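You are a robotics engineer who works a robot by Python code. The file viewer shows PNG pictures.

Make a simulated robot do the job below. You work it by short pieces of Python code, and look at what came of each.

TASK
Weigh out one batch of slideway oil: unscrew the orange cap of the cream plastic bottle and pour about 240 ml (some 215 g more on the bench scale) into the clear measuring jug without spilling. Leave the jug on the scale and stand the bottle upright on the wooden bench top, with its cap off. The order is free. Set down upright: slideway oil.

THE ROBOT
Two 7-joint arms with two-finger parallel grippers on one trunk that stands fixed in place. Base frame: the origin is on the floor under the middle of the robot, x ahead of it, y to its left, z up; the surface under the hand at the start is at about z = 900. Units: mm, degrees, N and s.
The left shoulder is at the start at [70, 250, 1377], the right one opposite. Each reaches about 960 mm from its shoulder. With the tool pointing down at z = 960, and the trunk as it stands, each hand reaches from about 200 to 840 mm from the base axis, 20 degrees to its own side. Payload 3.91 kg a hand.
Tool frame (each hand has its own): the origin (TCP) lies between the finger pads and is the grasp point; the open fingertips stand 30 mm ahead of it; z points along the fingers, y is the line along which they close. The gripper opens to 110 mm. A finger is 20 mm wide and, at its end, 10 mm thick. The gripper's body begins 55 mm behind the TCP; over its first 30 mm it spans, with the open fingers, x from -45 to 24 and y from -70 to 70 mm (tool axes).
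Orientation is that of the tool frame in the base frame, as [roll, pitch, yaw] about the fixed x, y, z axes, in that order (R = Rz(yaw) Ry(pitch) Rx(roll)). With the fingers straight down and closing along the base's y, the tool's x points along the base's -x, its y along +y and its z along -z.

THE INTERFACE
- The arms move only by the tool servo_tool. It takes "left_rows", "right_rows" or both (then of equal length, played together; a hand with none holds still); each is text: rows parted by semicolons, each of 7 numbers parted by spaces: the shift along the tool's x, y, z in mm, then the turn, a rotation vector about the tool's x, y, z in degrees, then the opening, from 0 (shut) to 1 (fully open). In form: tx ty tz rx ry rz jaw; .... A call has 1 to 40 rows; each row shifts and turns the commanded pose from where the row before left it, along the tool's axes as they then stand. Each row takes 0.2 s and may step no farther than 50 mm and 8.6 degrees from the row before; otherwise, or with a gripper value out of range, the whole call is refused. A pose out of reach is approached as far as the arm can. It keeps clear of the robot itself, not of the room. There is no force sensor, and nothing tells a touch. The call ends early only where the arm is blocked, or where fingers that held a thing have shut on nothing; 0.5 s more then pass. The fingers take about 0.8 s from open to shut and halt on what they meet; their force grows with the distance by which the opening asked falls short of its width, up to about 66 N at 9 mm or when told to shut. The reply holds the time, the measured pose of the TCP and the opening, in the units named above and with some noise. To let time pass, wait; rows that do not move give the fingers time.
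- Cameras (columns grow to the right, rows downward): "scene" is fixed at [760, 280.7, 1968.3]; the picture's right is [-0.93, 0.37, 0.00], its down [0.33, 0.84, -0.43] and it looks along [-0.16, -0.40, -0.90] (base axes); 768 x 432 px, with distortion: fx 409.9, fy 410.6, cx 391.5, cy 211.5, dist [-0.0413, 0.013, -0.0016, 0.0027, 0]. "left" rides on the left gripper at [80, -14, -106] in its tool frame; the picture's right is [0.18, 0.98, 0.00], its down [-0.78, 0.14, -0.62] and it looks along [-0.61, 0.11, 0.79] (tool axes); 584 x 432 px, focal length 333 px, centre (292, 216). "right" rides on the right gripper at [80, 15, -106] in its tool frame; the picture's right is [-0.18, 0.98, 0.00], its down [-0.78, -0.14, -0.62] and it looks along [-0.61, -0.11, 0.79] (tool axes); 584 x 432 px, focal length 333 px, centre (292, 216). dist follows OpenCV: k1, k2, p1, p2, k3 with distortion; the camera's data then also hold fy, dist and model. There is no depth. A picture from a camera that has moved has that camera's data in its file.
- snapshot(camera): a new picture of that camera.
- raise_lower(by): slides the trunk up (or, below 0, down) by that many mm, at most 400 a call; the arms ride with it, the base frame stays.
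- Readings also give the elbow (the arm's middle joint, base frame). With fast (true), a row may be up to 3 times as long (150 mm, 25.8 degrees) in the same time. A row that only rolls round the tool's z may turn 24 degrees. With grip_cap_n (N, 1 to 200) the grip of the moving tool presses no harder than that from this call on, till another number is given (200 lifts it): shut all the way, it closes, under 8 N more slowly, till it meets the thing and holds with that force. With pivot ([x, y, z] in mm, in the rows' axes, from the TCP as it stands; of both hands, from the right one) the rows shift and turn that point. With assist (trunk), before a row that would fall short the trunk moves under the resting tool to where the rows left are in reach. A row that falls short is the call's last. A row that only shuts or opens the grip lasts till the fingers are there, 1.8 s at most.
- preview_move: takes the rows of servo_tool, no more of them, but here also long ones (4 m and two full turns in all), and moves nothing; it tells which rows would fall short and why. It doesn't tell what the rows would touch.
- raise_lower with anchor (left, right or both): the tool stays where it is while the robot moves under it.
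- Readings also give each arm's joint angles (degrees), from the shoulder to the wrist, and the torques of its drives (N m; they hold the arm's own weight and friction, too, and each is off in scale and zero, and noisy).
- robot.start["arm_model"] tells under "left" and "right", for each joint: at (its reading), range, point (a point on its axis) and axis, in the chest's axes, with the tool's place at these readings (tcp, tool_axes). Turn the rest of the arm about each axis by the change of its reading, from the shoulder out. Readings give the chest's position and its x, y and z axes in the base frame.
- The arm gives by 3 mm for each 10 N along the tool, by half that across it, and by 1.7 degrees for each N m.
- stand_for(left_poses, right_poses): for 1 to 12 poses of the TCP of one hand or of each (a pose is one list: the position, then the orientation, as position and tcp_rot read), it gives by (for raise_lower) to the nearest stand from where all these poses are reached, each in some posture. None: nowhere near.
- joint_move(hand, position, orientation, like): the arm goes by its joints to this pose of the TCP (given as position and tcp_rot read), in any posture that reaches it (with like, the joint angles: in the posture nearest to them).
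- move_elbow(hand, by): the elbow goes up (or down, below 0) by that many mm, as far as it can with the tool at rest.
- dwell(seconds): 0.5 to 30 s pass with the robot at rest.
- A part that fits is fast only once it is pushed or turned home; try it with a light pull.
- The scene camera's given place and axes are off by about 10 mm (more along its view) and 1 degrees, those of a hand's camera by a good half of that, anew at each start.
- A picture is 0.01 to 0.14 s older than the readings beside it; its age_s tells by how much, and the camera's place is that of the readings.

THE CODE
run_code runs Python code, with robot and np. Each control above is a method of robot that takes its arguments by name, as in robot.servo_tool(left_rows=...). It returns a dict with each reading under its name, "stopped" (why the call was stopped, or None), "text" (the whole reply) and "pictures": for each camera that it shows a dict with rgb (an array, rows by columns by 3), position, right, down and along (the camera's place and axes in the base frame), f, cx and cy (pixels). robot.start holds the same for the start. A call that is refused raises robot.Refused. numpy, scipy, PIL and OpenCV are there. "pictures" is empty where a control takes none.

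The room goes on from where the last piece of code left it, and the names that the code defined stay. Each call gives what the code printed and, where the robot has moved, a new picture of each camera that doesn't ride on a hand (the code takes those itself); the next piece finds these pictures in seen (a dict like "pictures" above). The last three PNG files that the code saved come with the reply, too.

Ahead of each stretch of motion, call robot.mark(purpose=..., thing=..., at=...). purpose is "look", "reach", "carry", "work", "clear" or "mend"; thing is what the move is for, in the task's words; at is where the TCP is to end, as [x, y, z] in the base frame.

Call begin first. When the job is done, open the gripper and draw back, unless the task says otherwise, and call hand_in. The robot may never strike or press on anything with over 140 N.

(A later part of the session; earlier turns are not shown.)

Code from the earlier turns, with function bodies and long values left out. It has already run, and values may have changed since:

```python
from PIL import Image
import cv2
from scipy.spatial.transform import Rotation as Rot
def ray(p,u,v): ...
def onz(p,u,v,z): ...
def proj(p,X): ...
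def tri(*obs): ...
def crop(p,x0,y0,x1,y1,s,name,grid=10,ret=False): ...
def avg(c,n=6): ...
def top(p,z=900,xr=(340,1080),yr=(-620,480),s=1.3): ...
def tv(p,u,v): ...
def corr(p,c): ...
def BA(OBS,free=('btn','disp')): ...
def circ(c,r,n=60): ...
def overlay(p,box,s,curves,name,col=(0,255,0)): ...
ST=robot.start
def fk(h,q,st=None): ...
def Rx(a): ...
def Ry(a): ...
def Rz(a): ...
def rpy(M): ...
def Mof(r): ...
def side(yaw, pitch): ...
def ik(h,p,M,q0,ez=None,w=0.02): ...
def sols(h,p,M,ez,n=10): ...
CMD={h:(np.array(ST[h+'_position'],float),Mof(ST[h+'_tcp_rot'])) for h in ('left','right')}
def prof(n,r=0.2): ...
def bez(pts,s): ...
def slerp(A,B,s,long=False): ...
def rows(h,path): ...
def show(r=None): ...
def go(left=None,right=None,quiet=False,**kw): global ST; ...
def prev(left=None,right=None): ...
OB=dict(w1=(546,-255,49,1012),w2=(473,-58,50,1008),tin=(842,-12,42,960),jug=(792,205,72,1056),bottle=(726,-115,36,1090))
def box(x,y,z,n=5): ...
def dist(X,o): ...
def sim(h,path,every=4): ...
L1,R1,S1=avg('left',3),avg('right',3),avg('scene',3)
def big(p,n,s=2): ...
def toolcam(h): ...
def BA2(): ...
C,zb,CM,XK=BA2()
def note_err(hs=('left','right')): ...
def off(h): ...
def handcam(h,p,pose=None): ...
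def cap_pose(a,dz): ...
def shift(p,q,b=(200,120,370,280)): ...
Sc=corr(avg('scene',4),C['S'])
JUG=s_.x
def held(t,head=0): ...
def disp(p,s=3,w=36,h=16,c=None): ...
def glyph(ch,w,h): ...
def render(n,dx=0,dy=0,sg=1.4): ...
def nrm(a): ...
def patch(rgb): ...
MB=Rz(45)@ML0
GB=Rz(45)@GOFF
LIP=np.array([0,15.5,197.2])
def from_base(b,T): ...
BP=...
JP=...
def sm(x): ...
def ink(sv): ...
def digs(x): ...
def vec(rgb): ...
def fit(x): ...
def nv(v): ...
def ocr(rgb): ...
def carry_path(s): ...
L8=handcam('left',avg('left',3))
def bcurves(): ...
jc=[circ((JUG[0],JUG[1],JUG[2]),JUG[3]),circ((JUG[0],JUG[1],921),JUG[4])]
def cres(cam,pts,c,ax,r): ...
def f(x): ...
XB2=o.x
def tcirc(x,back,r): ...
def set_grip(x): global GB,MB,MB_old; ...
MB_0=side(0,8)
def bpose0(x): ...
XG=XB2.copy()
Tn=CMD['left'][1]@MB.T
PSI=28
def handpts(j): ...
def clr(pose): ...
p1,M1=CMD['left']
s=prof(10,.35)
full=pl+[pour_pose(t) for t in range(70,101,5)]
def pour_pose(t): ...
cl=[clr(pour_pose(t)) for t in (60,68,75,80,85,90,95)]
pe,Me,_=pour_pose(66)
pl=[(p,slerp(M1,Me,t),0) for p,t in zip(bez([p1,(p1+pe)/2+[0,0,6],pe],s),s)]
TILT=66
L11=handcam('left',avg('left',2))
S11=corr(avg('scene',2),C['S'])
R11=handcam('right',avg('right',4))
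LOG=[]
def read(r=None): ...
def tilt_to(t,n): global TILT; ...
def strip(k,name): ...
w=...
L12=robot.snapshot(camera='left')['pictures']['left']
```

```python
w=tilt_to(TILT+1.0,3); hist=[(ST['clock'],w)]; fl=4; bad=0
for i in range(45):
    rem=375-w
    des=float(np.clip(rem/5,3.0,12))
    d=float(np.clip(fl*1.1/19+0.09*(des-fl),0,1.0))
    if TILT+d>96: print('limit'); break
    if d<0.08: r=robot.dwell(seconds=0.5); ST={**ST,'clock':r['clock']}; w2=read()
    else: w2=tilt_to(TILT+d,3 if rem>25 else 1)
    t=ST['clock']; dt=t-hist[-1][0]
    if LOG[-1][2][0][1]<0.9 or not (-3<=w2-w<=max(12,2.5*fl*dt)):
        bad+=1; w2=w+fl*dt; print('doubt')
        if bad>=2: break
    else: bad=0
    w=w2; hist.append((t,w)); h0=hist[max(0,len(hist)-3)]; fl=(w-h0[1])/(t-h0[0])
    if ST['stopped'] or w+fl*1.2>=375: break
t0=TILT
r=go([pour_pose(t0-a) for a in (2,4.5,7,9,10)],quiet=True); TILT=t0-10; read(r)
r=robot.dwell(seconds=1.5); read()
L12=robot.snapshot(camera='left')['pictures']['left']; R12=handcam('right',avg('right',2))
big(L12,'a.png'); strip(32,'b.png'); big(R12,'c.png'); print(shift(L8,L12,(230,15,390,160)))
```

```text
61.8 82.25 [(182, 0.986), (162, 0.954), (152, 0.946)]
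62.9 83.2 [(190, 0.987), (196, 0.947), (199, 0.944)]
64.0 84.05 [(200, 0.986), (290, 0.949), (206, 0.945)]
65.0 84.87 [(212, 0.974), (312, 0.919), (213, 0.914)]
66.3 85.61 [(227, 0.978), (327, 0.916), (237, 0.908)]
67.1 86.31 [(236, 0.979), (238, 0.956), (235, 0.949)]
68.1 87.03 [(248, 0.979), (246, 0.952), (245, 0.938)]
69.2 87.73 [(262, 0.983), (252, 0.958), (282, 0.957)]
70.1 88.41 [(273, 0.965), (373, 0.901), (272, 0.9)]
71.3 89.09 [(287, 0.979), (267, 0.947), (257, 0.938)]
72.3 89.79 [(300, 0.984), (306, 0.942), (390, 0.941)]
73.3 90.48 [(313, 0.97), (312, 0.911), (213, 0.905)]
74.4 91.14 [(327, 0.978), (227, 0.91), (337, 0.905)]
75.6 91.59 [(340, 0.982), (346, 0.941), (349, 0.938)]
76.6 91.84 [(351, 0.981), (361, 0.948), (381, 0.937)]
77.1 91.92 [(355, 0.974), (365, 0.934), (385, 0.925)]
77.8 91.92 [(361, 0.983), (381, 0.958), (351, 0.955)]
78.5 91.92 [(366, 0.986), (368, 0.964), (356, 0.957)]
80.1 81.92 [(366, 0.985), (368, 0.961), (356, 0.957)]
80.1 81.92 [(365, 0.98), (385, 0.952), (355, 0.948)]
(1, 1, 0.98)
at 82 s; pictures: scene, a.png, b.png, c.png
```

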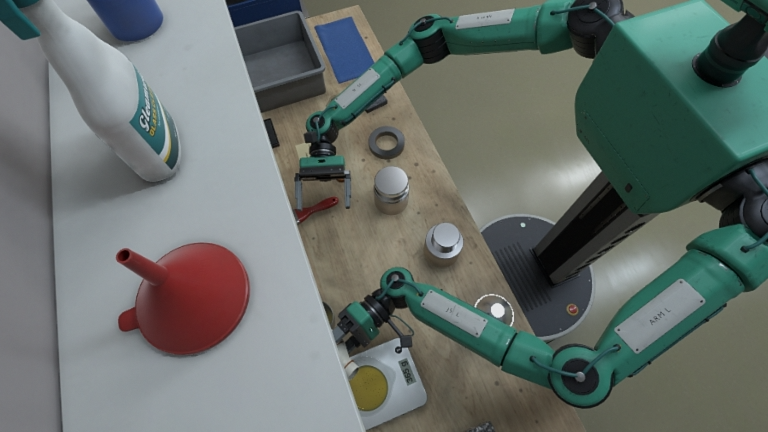

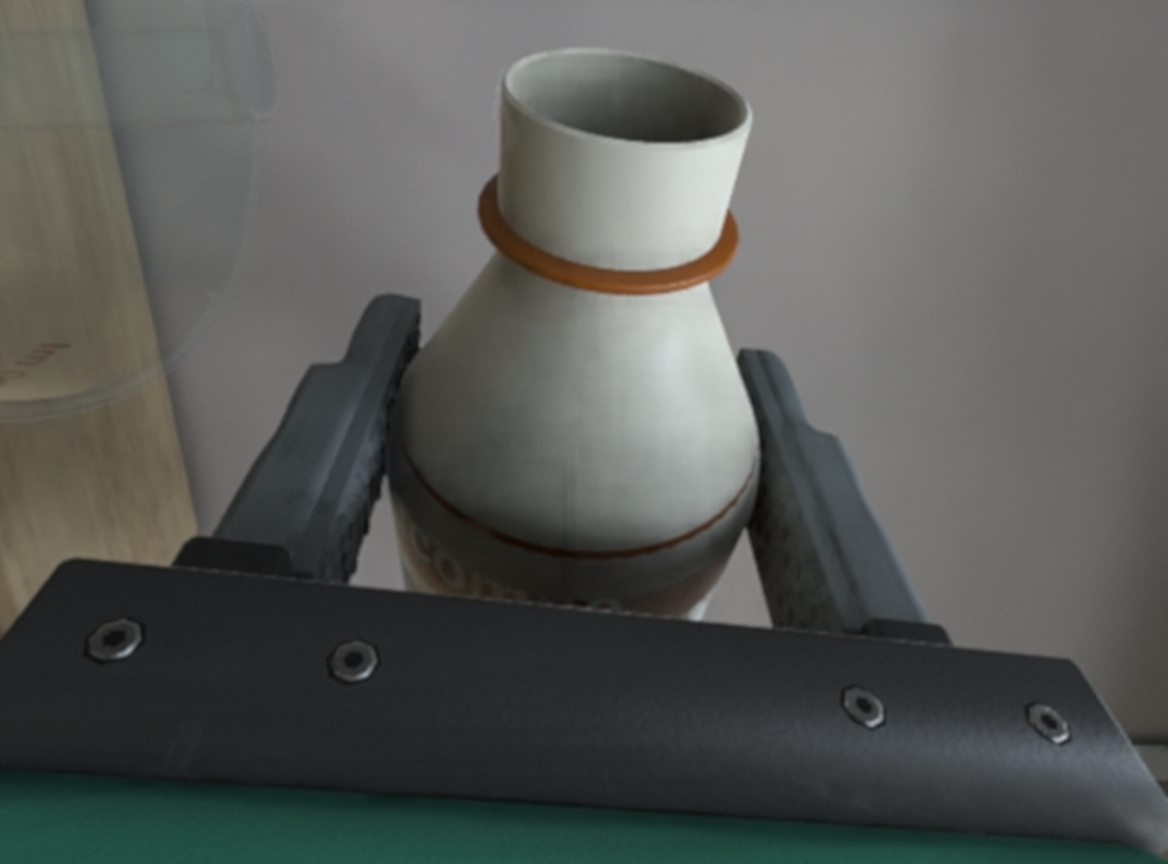

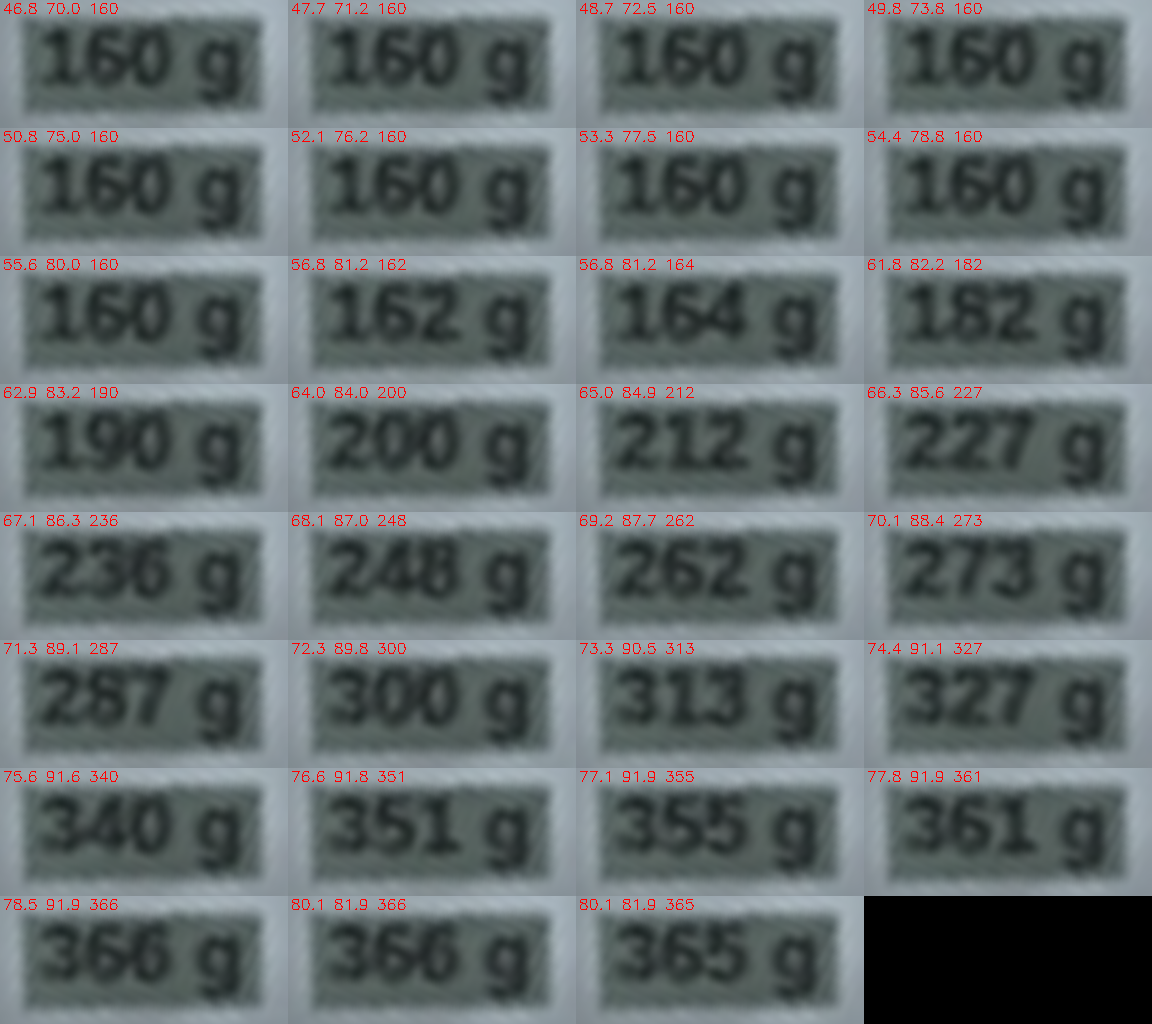

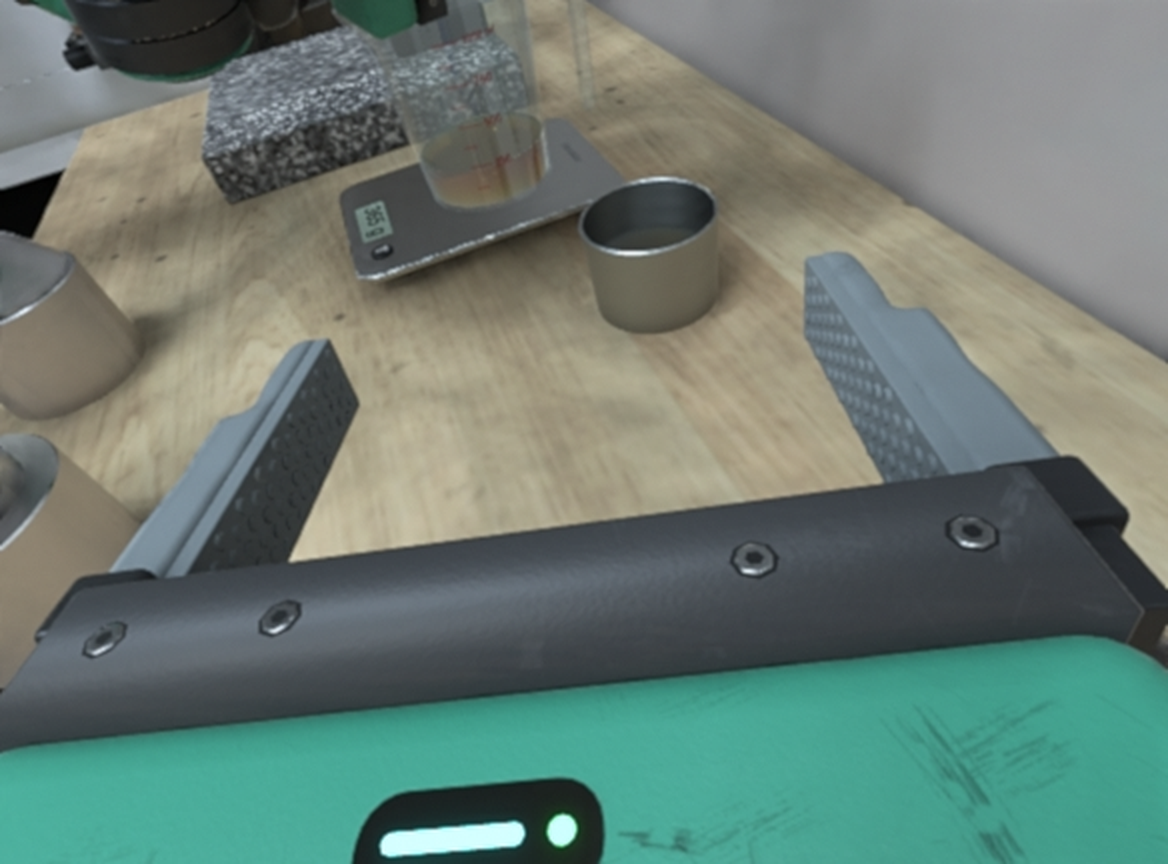

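```python
r=go([pour_pose(a) for a in (83.5,86,88.5,90,91,91.5)],quiet=True); TILT=91.5; w=read(r)
for i in range(14):
    if w>=373 or w<360: break
    if i in (5,8,11): w=tilt_to(TILT+0.3,1)
    else:
        r=robot.dwell(seconds=0.5); ST={**ST,'clock':r['clock']}; w=read()
t0=TILT
r=go([pour_pose(t0-a) for a in (2,4.5,7,9,10)],quiet=True); TILT=t0-10; read(r)
r=robot.dwell(seconds=1.0); read()
L12=avg('left',2)
big(L12,'a.png'); strip(12,'b.png'); print(shift(L8,L12,(230,15,390,160))); show()
```

```text
83.4 91.5 [(365, 0.98), (385, 0.954), (355, 0.951)]
84.1 91.5 [(366, 0.983), (368, 0.962), (386, 0.955)]
84.8 91.5 [(368, 0.982), (366, 0.956), (388, 0.954)]
85.5 91.5 [(370, 0.973), (376, 0.929), (379, 0.924)]
86.2 91.5 [(371, 0.97), (271, 0.906), (321, 0.897)]
87.0 91.5 [(372, 0.969), (272, 0.901), (373, 0.899)]
87.7 91.8 [(374, 0.967), (274, 0.901), (324, 0.891)]
89.3 81.8 [(376, 0.971), (378, 0.948), (375, 0.939)]
89.3 81.8 [(376, 0.974), (378, 0.95), (375, 0.941)]
(1, 1, 0.98)
t 89.3 stopped None chest [7.5, -1.0, 1376.0]
left [832.5, 131.6, 1124.8] err [-0.3  3.8  2.3] rot err [ 0.  -0.2 -0. ] open 69.8 
   q [67.7, 16.4, -91.0, 69.1, -20.1, -77.0, 2.2] tq [28.88, -2.26, 10.05, 2.9, -1.06, 0.05, 0.14] elb [430.2, 344.5, 1228.7]
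right [737.3, -235.9, 1075.5] err [-2.7 -0.9  0.5] rot err [-0.1 -0.1 -0.2] open 109.1 
   q [56.0, 42.6, -69.5, 63.1, -22.2, 52.0, -100.5] tq [25.41, 6.66, 9.84, 3.38, 0.58, 0.4, 0.02] elb [328.0, -504.5, 1212.1]
at 90 s; pictures: scene, a.png, b.png
```

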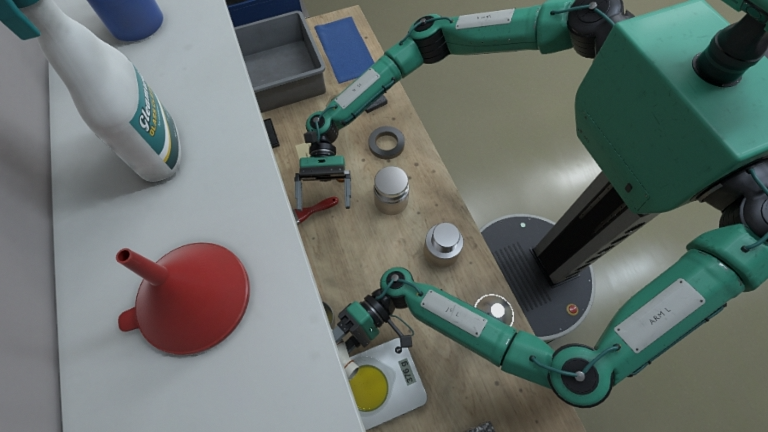

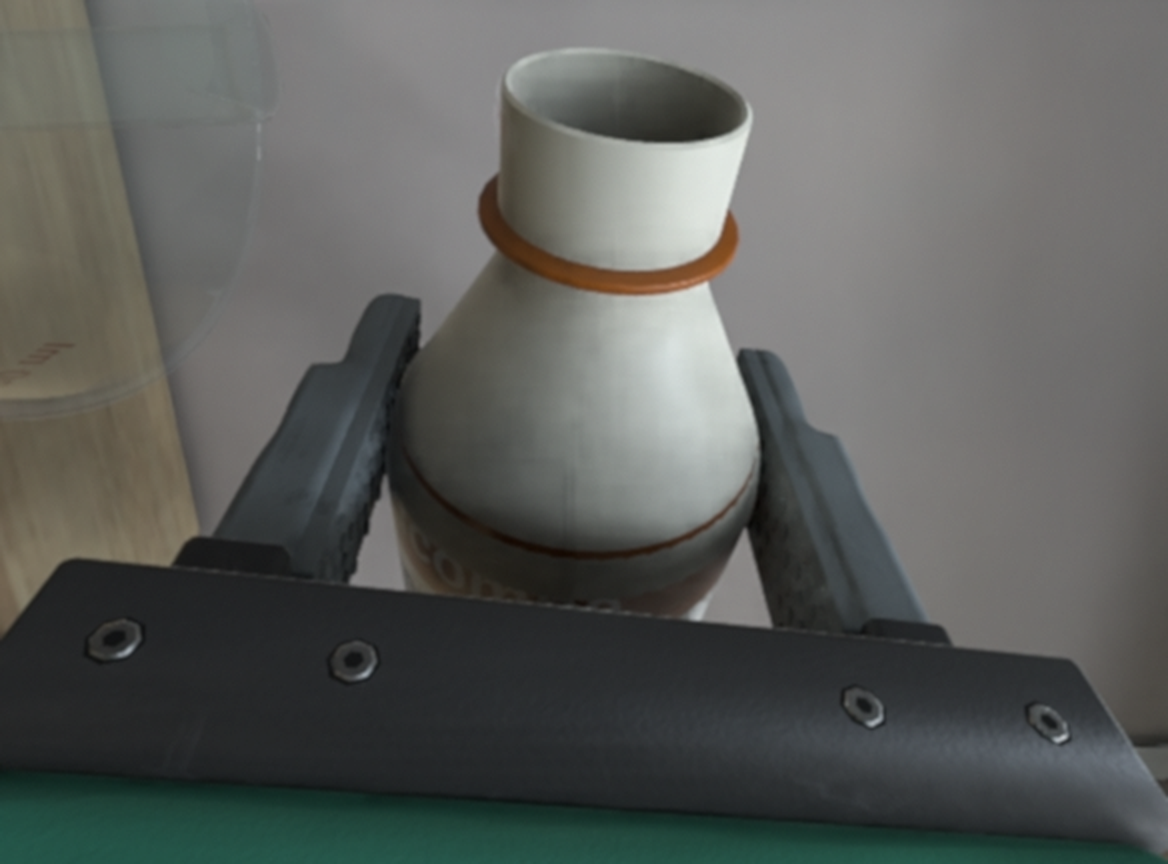

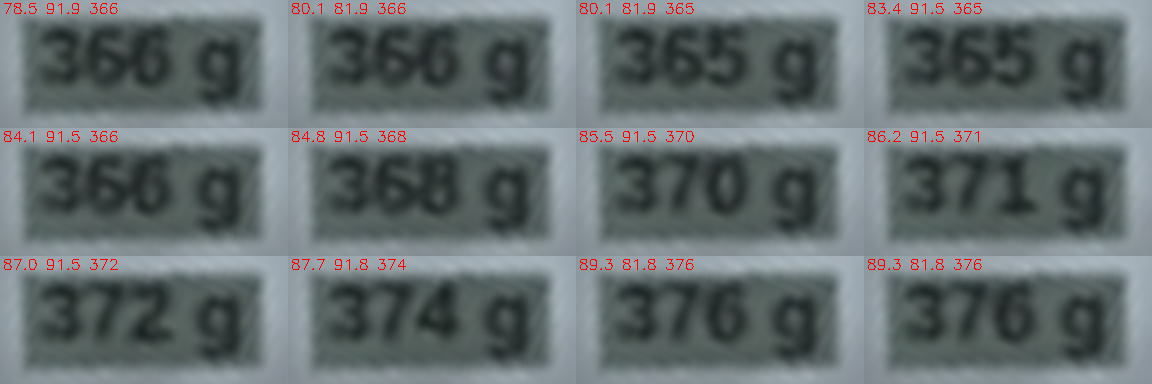

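```python
note_err(['left'])
BS=np.array([718,-72,900.3]); YS=-25
pe,Me,_=from_base(BS+[0,0,14],Rz(YS))
a0=[pour_pose(t) for t in (80,77,73,68)]
p1=a0[-1][0]
tt=(np.arange(20)+.5)/20; v=np.minimum(1,.2+tt/.3)*np.minimum(1,(1-tt)/.3); s=np.cumsum(v)/v.sum(); u=(np.arange(20)+1)/20
pl=a0+[(p,Rz(PSI+(YS-PSI)*sm(t))@Rx(-68*(1-k)**1.4)@MB,0) for p,t,k in zip(bez([p1,(830,50,1150),(725,-15,1150),pe+[0,0,60],pe],s),s,u)]
for q in pl[1::2]: print(q[0],clr(q))
sim('left',pl,6); prev(pl)
print(proj(R12,[BS,BS+[0,-35,0]]))
```

```text
{'left': array([0.3, 2.4, 0.5]), 'right': array([-1.7,  0.9,  1.5])}
[ 833.4  126.7 1121.2] {'bj': 30, 'hj': 11, 'btin': 97, 'low': 1057}
[ 834.9  123.8 1120.4] {'bj': 31, 'hj': 17, 'btin': 78, 'low': 1038}
[ 833.   111.2 1125.1] {'bj': 41, 'hj': 26, 'btin': 66, 'low': 1026}
[ 824.5   87.6 1132.3] {'bj': 59, 'hj': 43, 'btin': 59, 'low': 1019}
[ 806.1   56.7 1137.9] {'bj': 82, 'hj': 64, 'btin': 55, 'low': 1015}
[ 783.8   26.9 1138.4] {'bj': 106, 'hj': 89, 'btin': 51, 'low': 1008}
[ 760.9   -2.1 1133.2] {'bj': 131, 'hj': 115, 'btin': 60, 'low': 998}
[ 740.   -30.4 1120.9] {'bj': 156, 'hj': 139, 'btin': 76, 'low': 983}
[ 724.7  -55.9 1098.7] {'bj': 179, 'hj': 154, 'btin': 90, 'low': 961}
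[ 718.7  -70.4 1072.1] {'bj': 191, 'hj': 162, 'btin': 91, 'low': 935}
[ 717.8  -74.  1053.9] {'bj': 195, 'hj': 164, 'btin': 86, 'low': 919}
[ 717.8  -74.3 1047.7] {'bj': 195, 'hj': 165, 'btin': 83, 'low': 914}
5 [ 833.   111.2 1125.1] [ 71.2  13.2 -96.   66.4 -12.8 -77.9 -19.3] 0.0 elb [ 444.4  321.6 1247.2]
11 [ 783.8   26.9 1138.4] [  77.3   13.7 -104.9   79.7   -9.1  -74.2  -42. ] 0.0 elb [ 454.5  325.4 1284.5]
17 [ 724.7  -55.9 1098.7] [  80.6   12.7 -116.8   85.9  -19.5  -58.3  -51.1] 0.0 elb [ 459.5  320.1 1302.8]
23 [ 717.8  -74.3 1047.7] [  78.5    8.5 -122.7   80.   -25.1  -56.2  -55.4] 0.0 elb [ 460.   291.8 1286. ]
clear {'w1': 122, 'w2': 13, 'tin': 117, 'jug': 12, 'bottle': -23, 'w3': 52} max step [18.7  6.4]
every row is in reach
[[249.6 228.3]
 [258.1 251.3]]
at 90 s; pictures: scene
```

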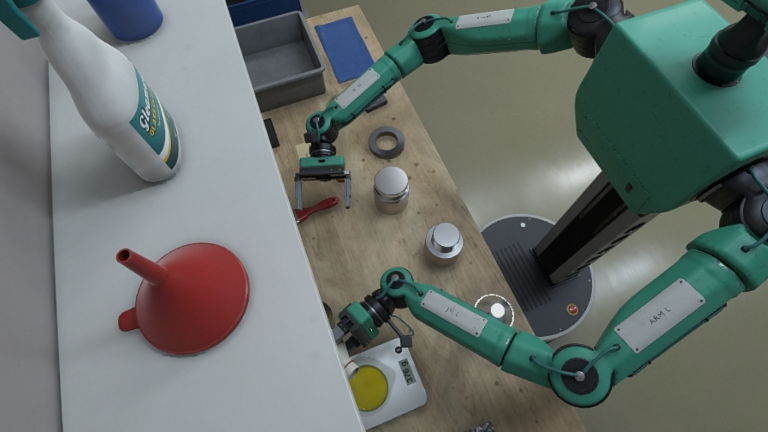

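```python
BS=np.array([722,-78,900.3]); YS=-42
pe,Me,_=from_base(BS+[0,0,10],Rz(YS))
pl=a0+[(p,Rz(PSI+(YS-PSI)*sm(t))@Rx(-68*(1-k)**1.4)@MB,0) for p,t,k in zip(bez([p1,(830,50,1150),(728,-18,1150),pe+[0,0,60],pe],s),s,u)]
cl=[clr(q) for q in pl]; print({k:min(c_[k] for c_ in cl) for k in cl[0]}); sim('left',pl,12)
assert min(c_['btin'] for c_ in cl)>40
robot.mark(purpose="carry",thing="cream plastic bottle to the wooden bench top",at=(pe-[0,0,10]).tolist())
go(pl)
L13=handcam('left',avg('left',2)); R13=handcam('right',avg('right',2)); print(shift(L8,L13,(230,15,390,160)))
vc=[circ(BS+[0,0,h+10],35) for h in (3,60,130)]
overlay(L13,(0,0,584,432),2,bcurves(),'a.png'); overlay(R13,(130,0,400,300),4,vc,'b.png');
```

```text
{'bj': 30, 'hj': 11, 'btin': 52, 'low': 910}
11 [ 784.6   24.3 1137.8] [  78.1   15.7 -106.1   81.3  -11.2  -68.1  -40.8] 0.0 elb [ 452.8  339.5 1290.1]
23 [ 721.8  -80.3 1043.7] [  77.2   12.6 -120.5   76.4  -47.8  -38.1  -42.2] 0.0 elb [ 454.1  319.9 1278.7]
clear {'w1': 138, 'w2': 50, 'tin': 113, 'jug': 12, 'bottle': -30, 'w3': 41} max step [19.   7.9]
t 95.5 stopped None chest [6.6, -2.5, 1376.7]
left [721.5, -77.4, 1042.4] err [-0.3  2.9 -1.3] rot err [-0.  -0.1  0.2] open 69.8 
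   q [76.9, 13.5, -119.9, 77.5, -48.0, -38.4, -43.1] tq [27.84, -2.51, 10.95, 0.31, -0.34, -0.74, 0.02] elb [452.0, 328.0, 1277.9]
right [737.4, -236.3, 1075.5] err [-2.6 -1.3  0.5] rot err [-0.  -0.1 -0.2] open 109.1 
   q [56.0, 42.5, -69.5, 62.9, -22.2, 52.0, -100.5] tq [25.77, 6.56, 9.87, 3.34, 0.58, 0.4, 0.06] elb [327.3, -504.0, 1210.7]
(1, 0, 0.73)
at 95 s; pictures: scene, a.png, b.png
```

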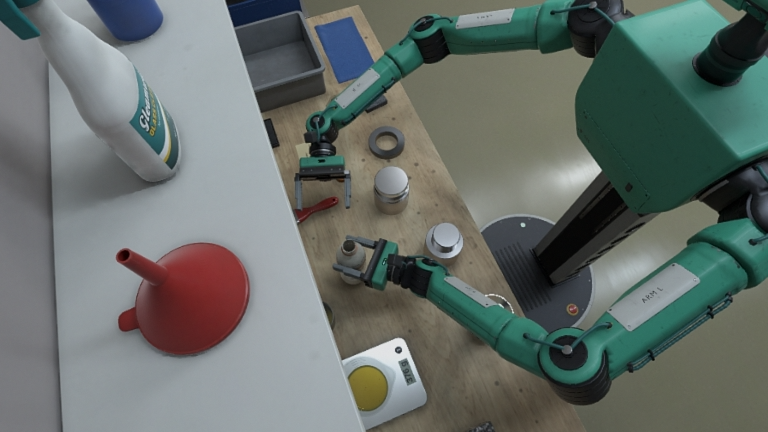

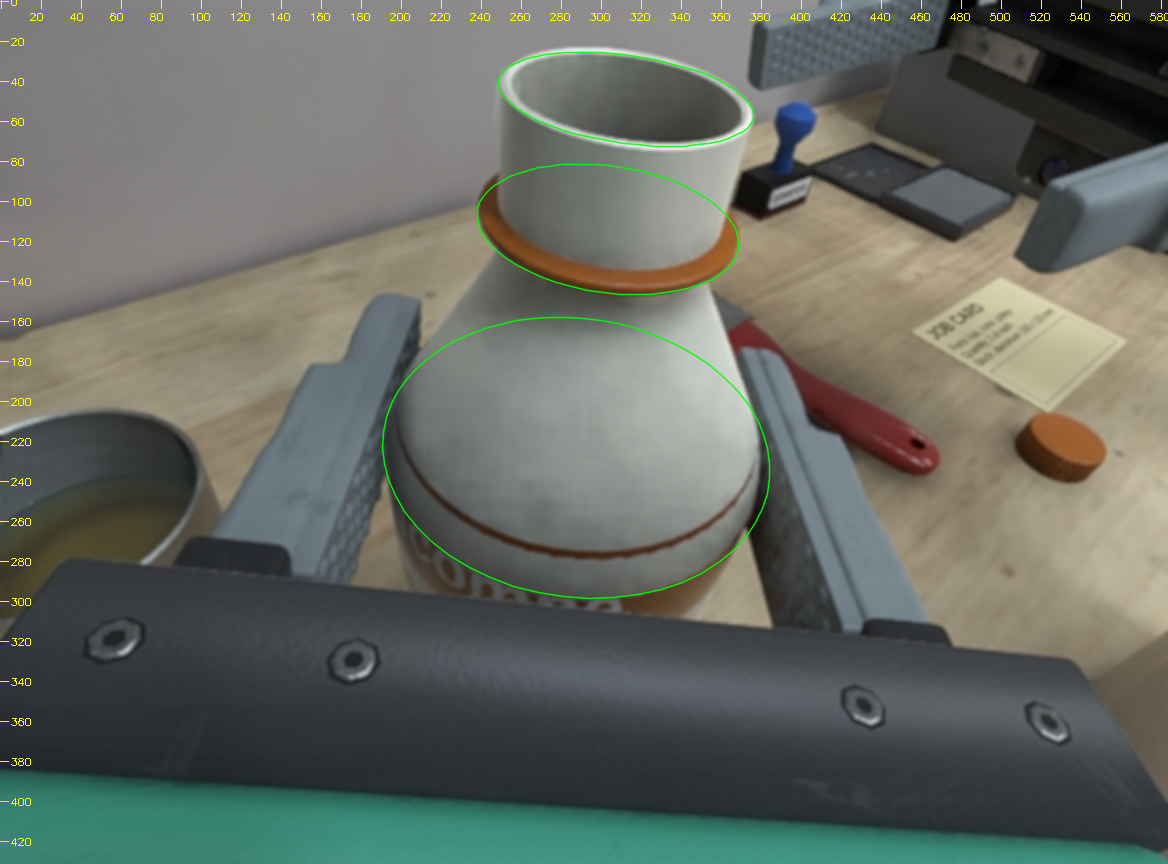

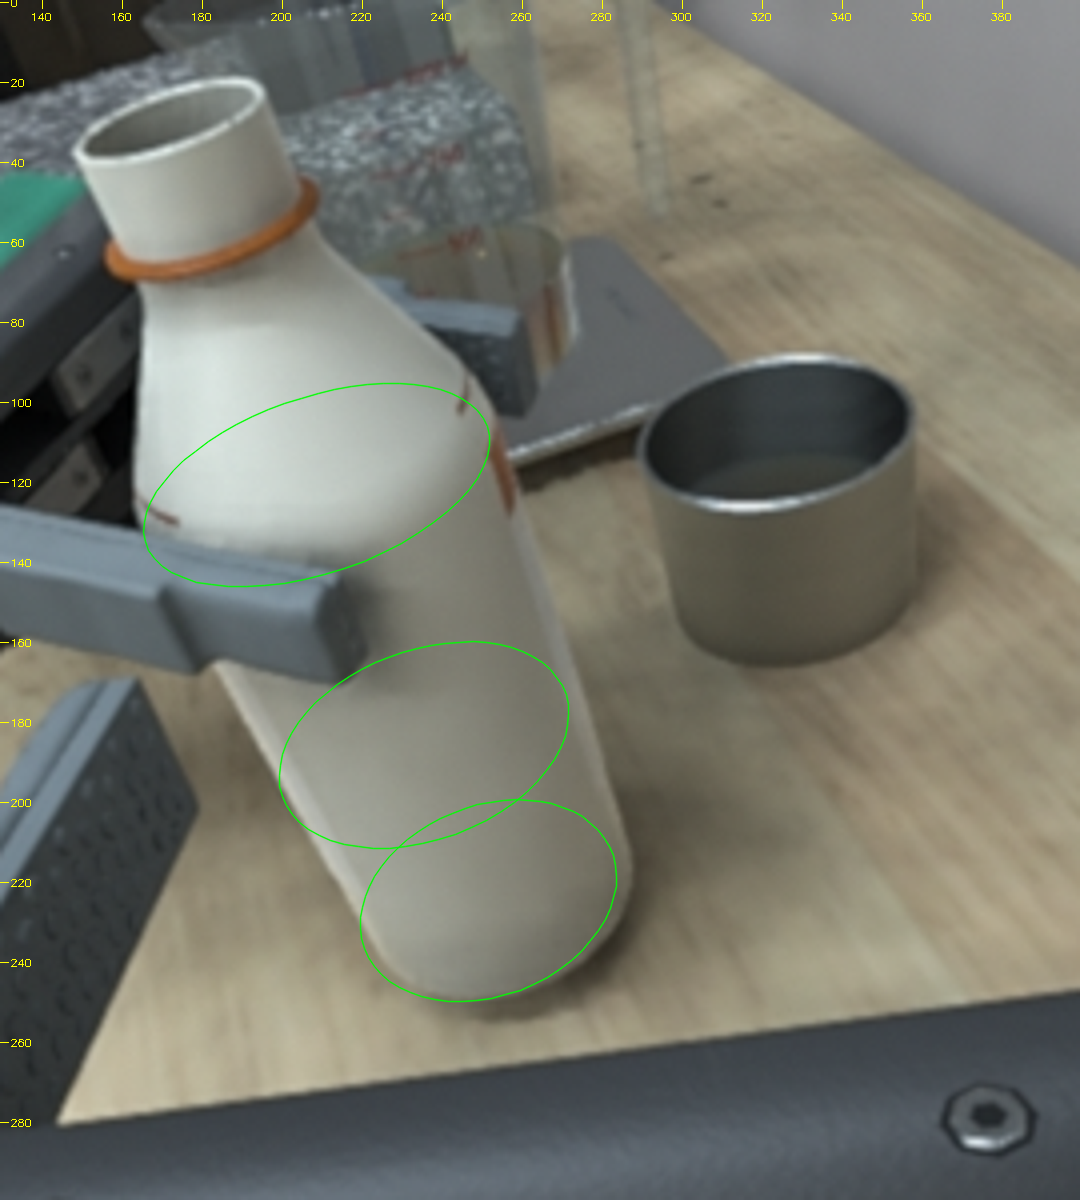

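```python
XG2=XG.copy(); XG2[3]=-0.5; set_grip(XG2)
p1,M1=CMD['left']; Me=Rz(YS)@MB
pl=[(p1-[0,0,d],slerp(M1,Me,min(1,d/6)),0) for d in (3,6,8,9.5)]
go(pl)
L14=handcam('left',avg('left',2)); R14=handcam('right',avg('right',2)); print(shift(L13,L14,(230,15,390,160)))
vc=[circ(BS+[0,0,h],35) for h in (3,60,130)]+[circ(BS+[0,0,197.2],15.8)]
overlay(R14,(130,0,400,300),4,vc,'b.png');
```

```text
t 96.5 stopped None chest [6.6, -2.2, 1376.7]
left [724.3, -76.8, 1035.1] err [2.5 3.5 0.9] rot err [0.4 0.1 0.1] open 69.8 
   q [76.7, 13.1, -120.1, 76.5, -47.3, -37.3, -43.4] tq [26.87, -2.9, 10.49, 0.31, -0.24, -0.71, -0.01] elb [451.2, 323.1, 1277.3]
right [737.3, -236.0, 1075.6] err [-2.7 -1.   0.6] rot err [-0.1 -0.1 -0.3] open 109.1 
   q [56.0, 42.5, -69.5, 62.9, -22.2, 52.0, -100.5] tq [25.16, 6.23, 9.77, 3.21, 0.53, 0.38, 0.05] elb [327.3, -504.0, 1210.7]
(0, 0, 0.86)
at 97 s; pictures: scene, b.png
```

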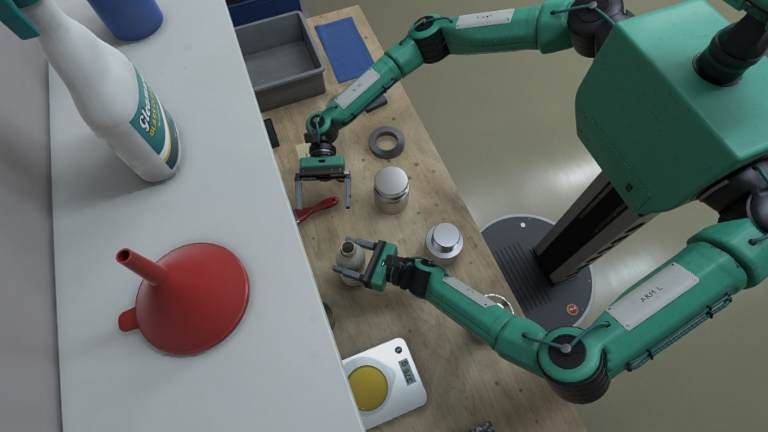

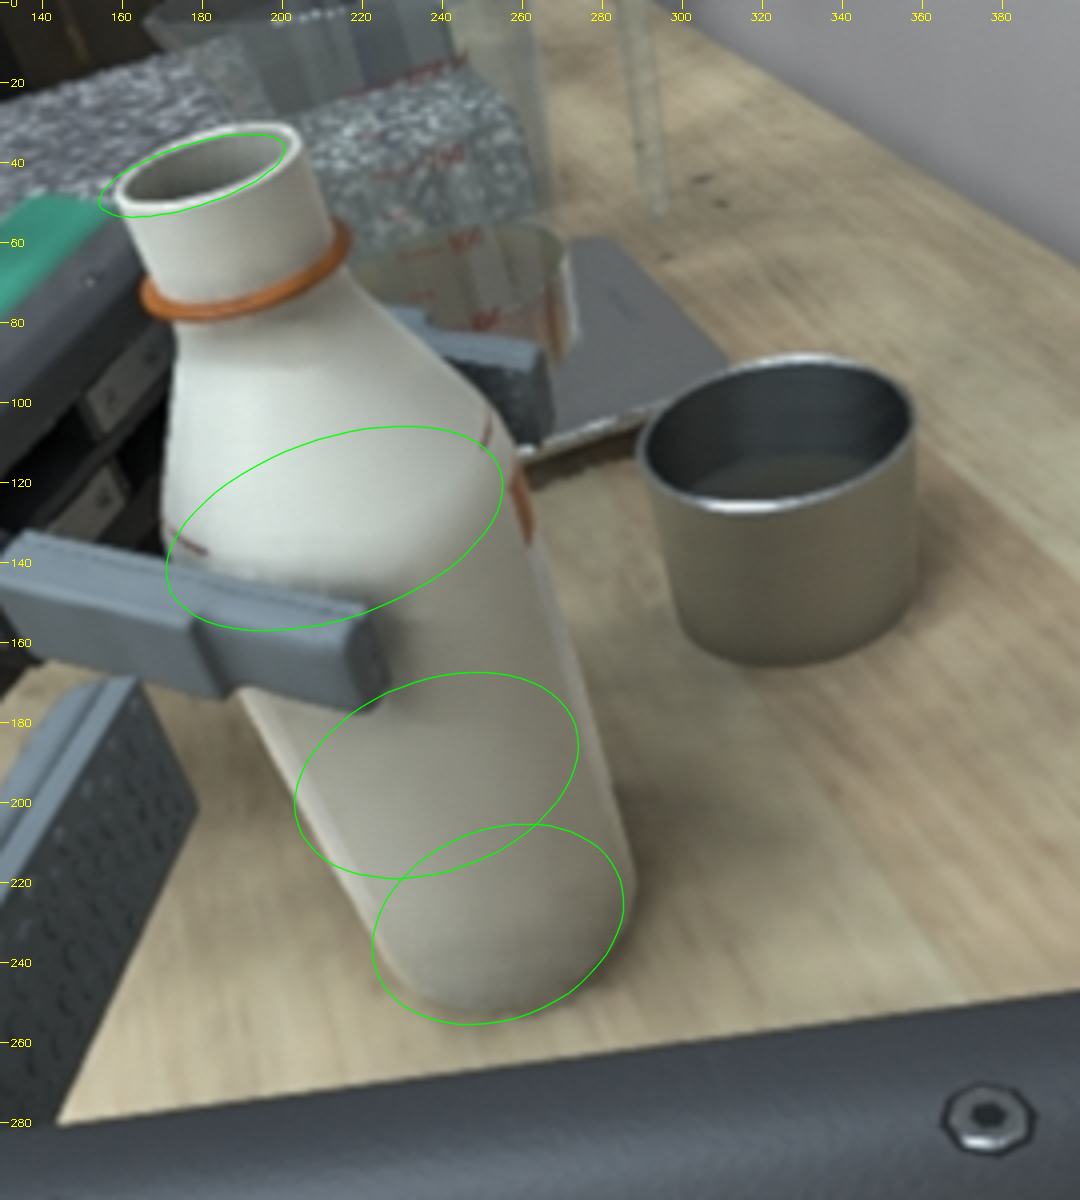

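```python
p1,M1=CMD['left']; b=-M1[:,2]*[1,1,0]; b/=np.linalg.norm(b); PEl=p1+b*130+[0,0,120]
p2,M2=CMD['right']; PEr=p2+[-40,-70,80]
s=prof(9,.3)
pl=[(p1,M1,j) for j in (0.62,0.67,0.76,0.9)]+[(p,M1,1) for p in bez([p1,p1+b*90+[0,0,25],PEl],s)]
pr=[(p,M2,1) for p in bez([p2,PEr],prof(13,.3))]
sim('left',pl,13)
robot.mark(purpose="clear",thing="cream plastic bottle",at=PEl.tolist())
go(pl,pr)
L15=handcam('left',avg('left',2)); R15=handcam('right',avg('right',2)); S15=corr(avg('scene',3),C['S']); print(ocr(S15['rgb']))
big(L15,'a.png'); big(R15,'b.png')
Image.fromarray(np.hstack([crop(p,250,0,560,432,2,None,grid=0,ret=True) for p in (S1,S15)]+[np.vstack([disp(S15,9),np.zeros((576,648,3),np.uint8)])])).save('c.png')
```

```text
12 [ 624.4    5.7 1154.2] [  91.6   30.7 -124.1  110.5  -34.6  -45.3  -56.5] 0.0 elb [ 423.7  438.6 1375.9]
clear {'w1': 125, 'w2': 47, 'tin': 81, 'jug': 122, 'bottle': -19, 'w3': 23} max step [29.  0.]
t 99.8 stopped None chest [4.8, -1.4, 1375.7]
left [623.6, 9.6, 1153.1] err [-0.8  3.9 -1.1] rot err [ 0.3 -0.1  0. ] open 109.9 
   q [92.0, 31.4, -124.4, 111.6, -34.6, -45.6, -57.1] tq [22.05, -2.57, 10.13, 1.01, -0.48, -0.32, 0.04] elb [420.5, 442.7, 1377.6]
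right [698.4, -303.4, 1156.6] err [-1.6  1.6  1.6] rot err [-0.1 -0.1 -0.3] open 109.1 
   q [58.2, 55.5, -67.7, 75.0, -21.7, 53.6, -94.0] tq [22.08, 7.75, 11.43, 3.19, 0.71, 0.23, 0.02] elb [281.0, -569.2, 1255.0]
[(376, 0.975), (378, 0.952), (375, 0.941)]
at 100 s; pictures: scene, a.png, b.png, c.png
```

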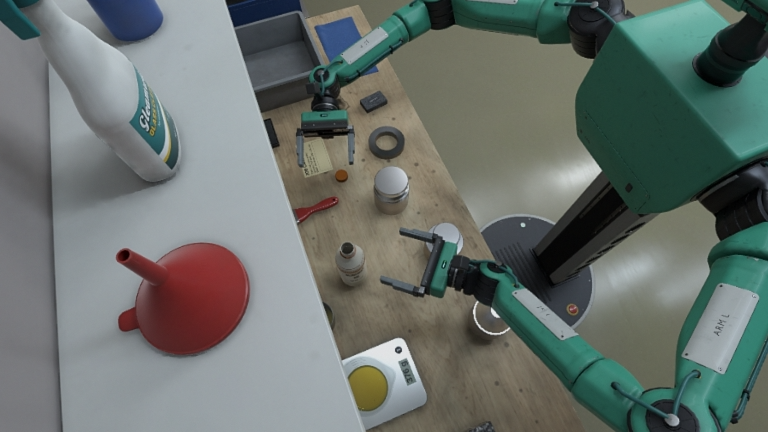

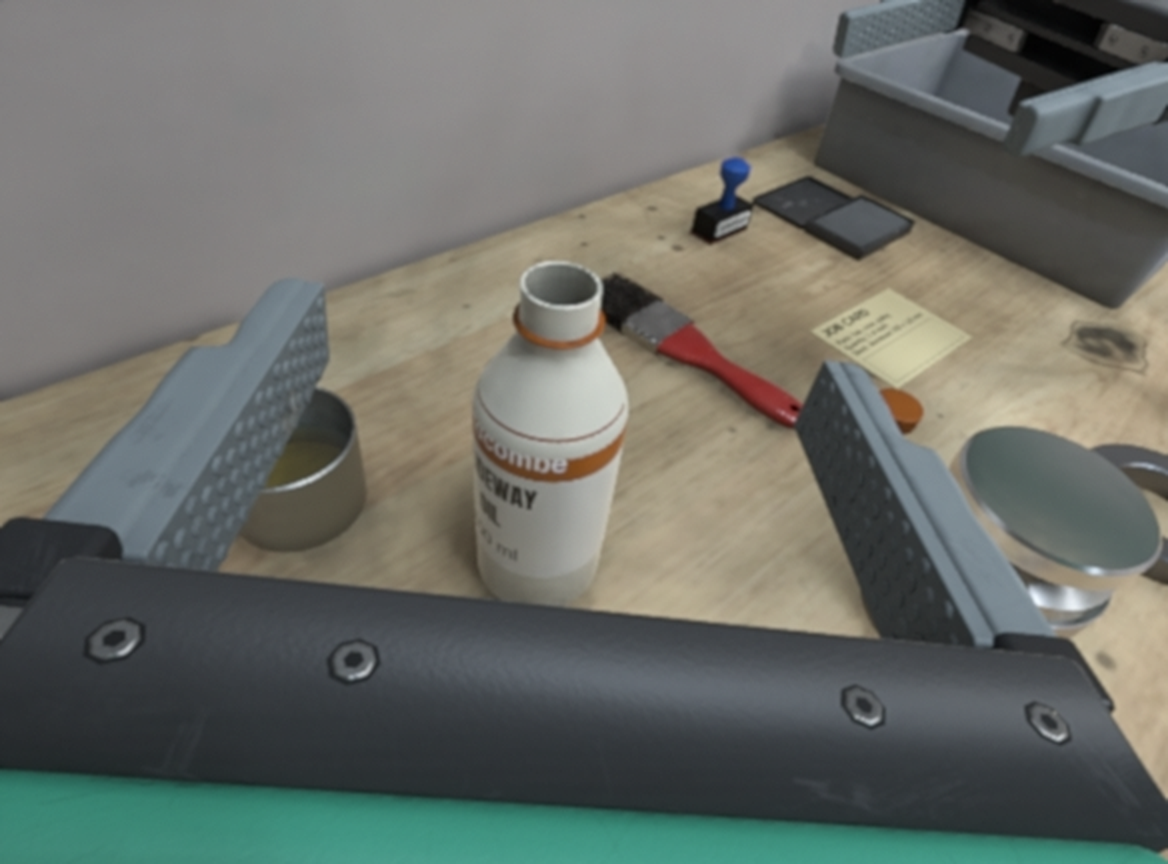

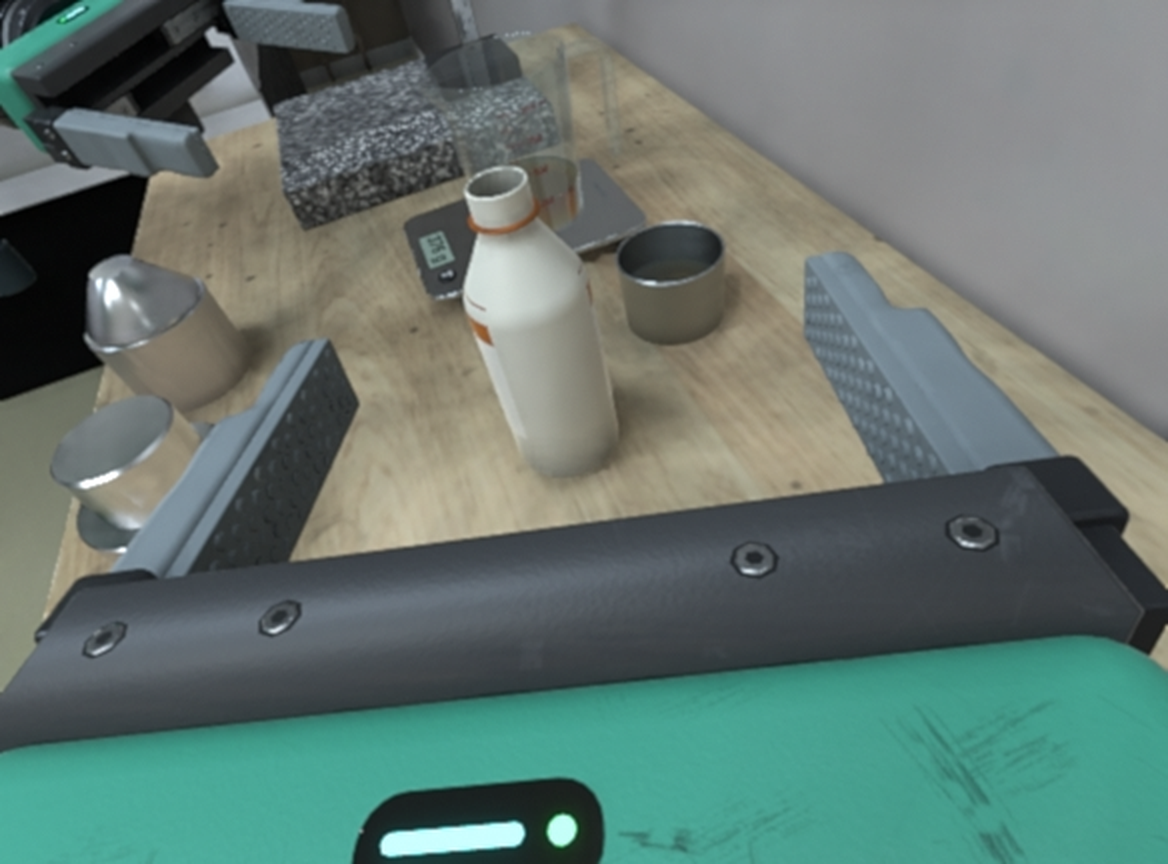

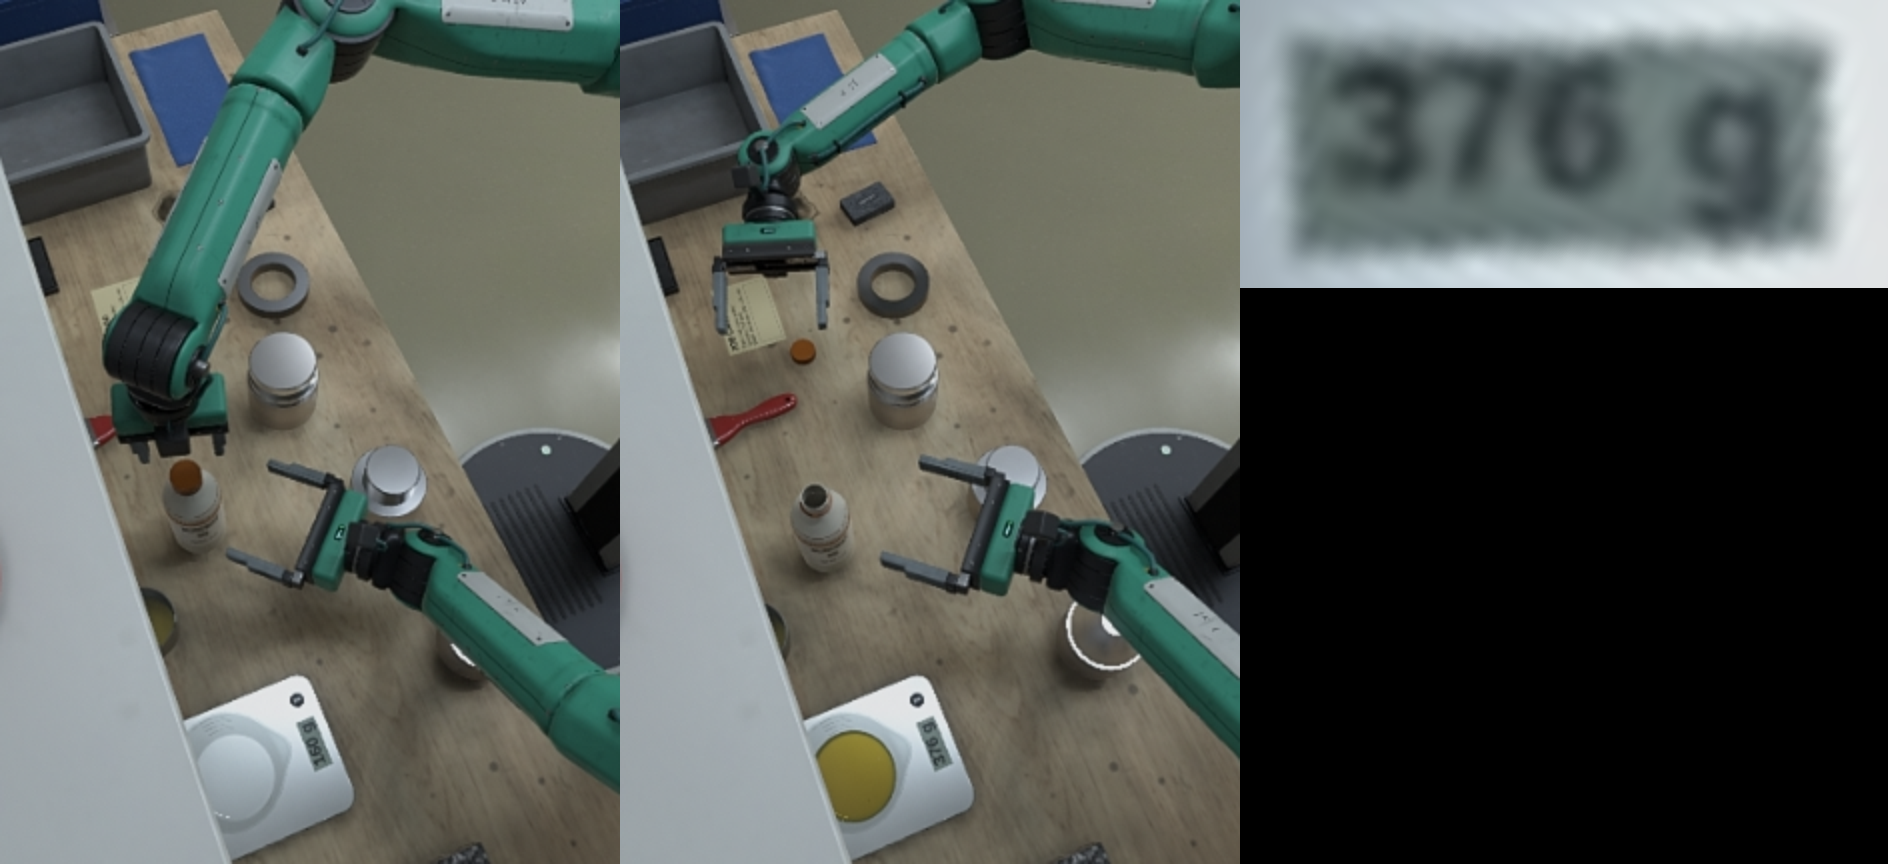

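Request:
hand_in()

```text
Handed in.
```

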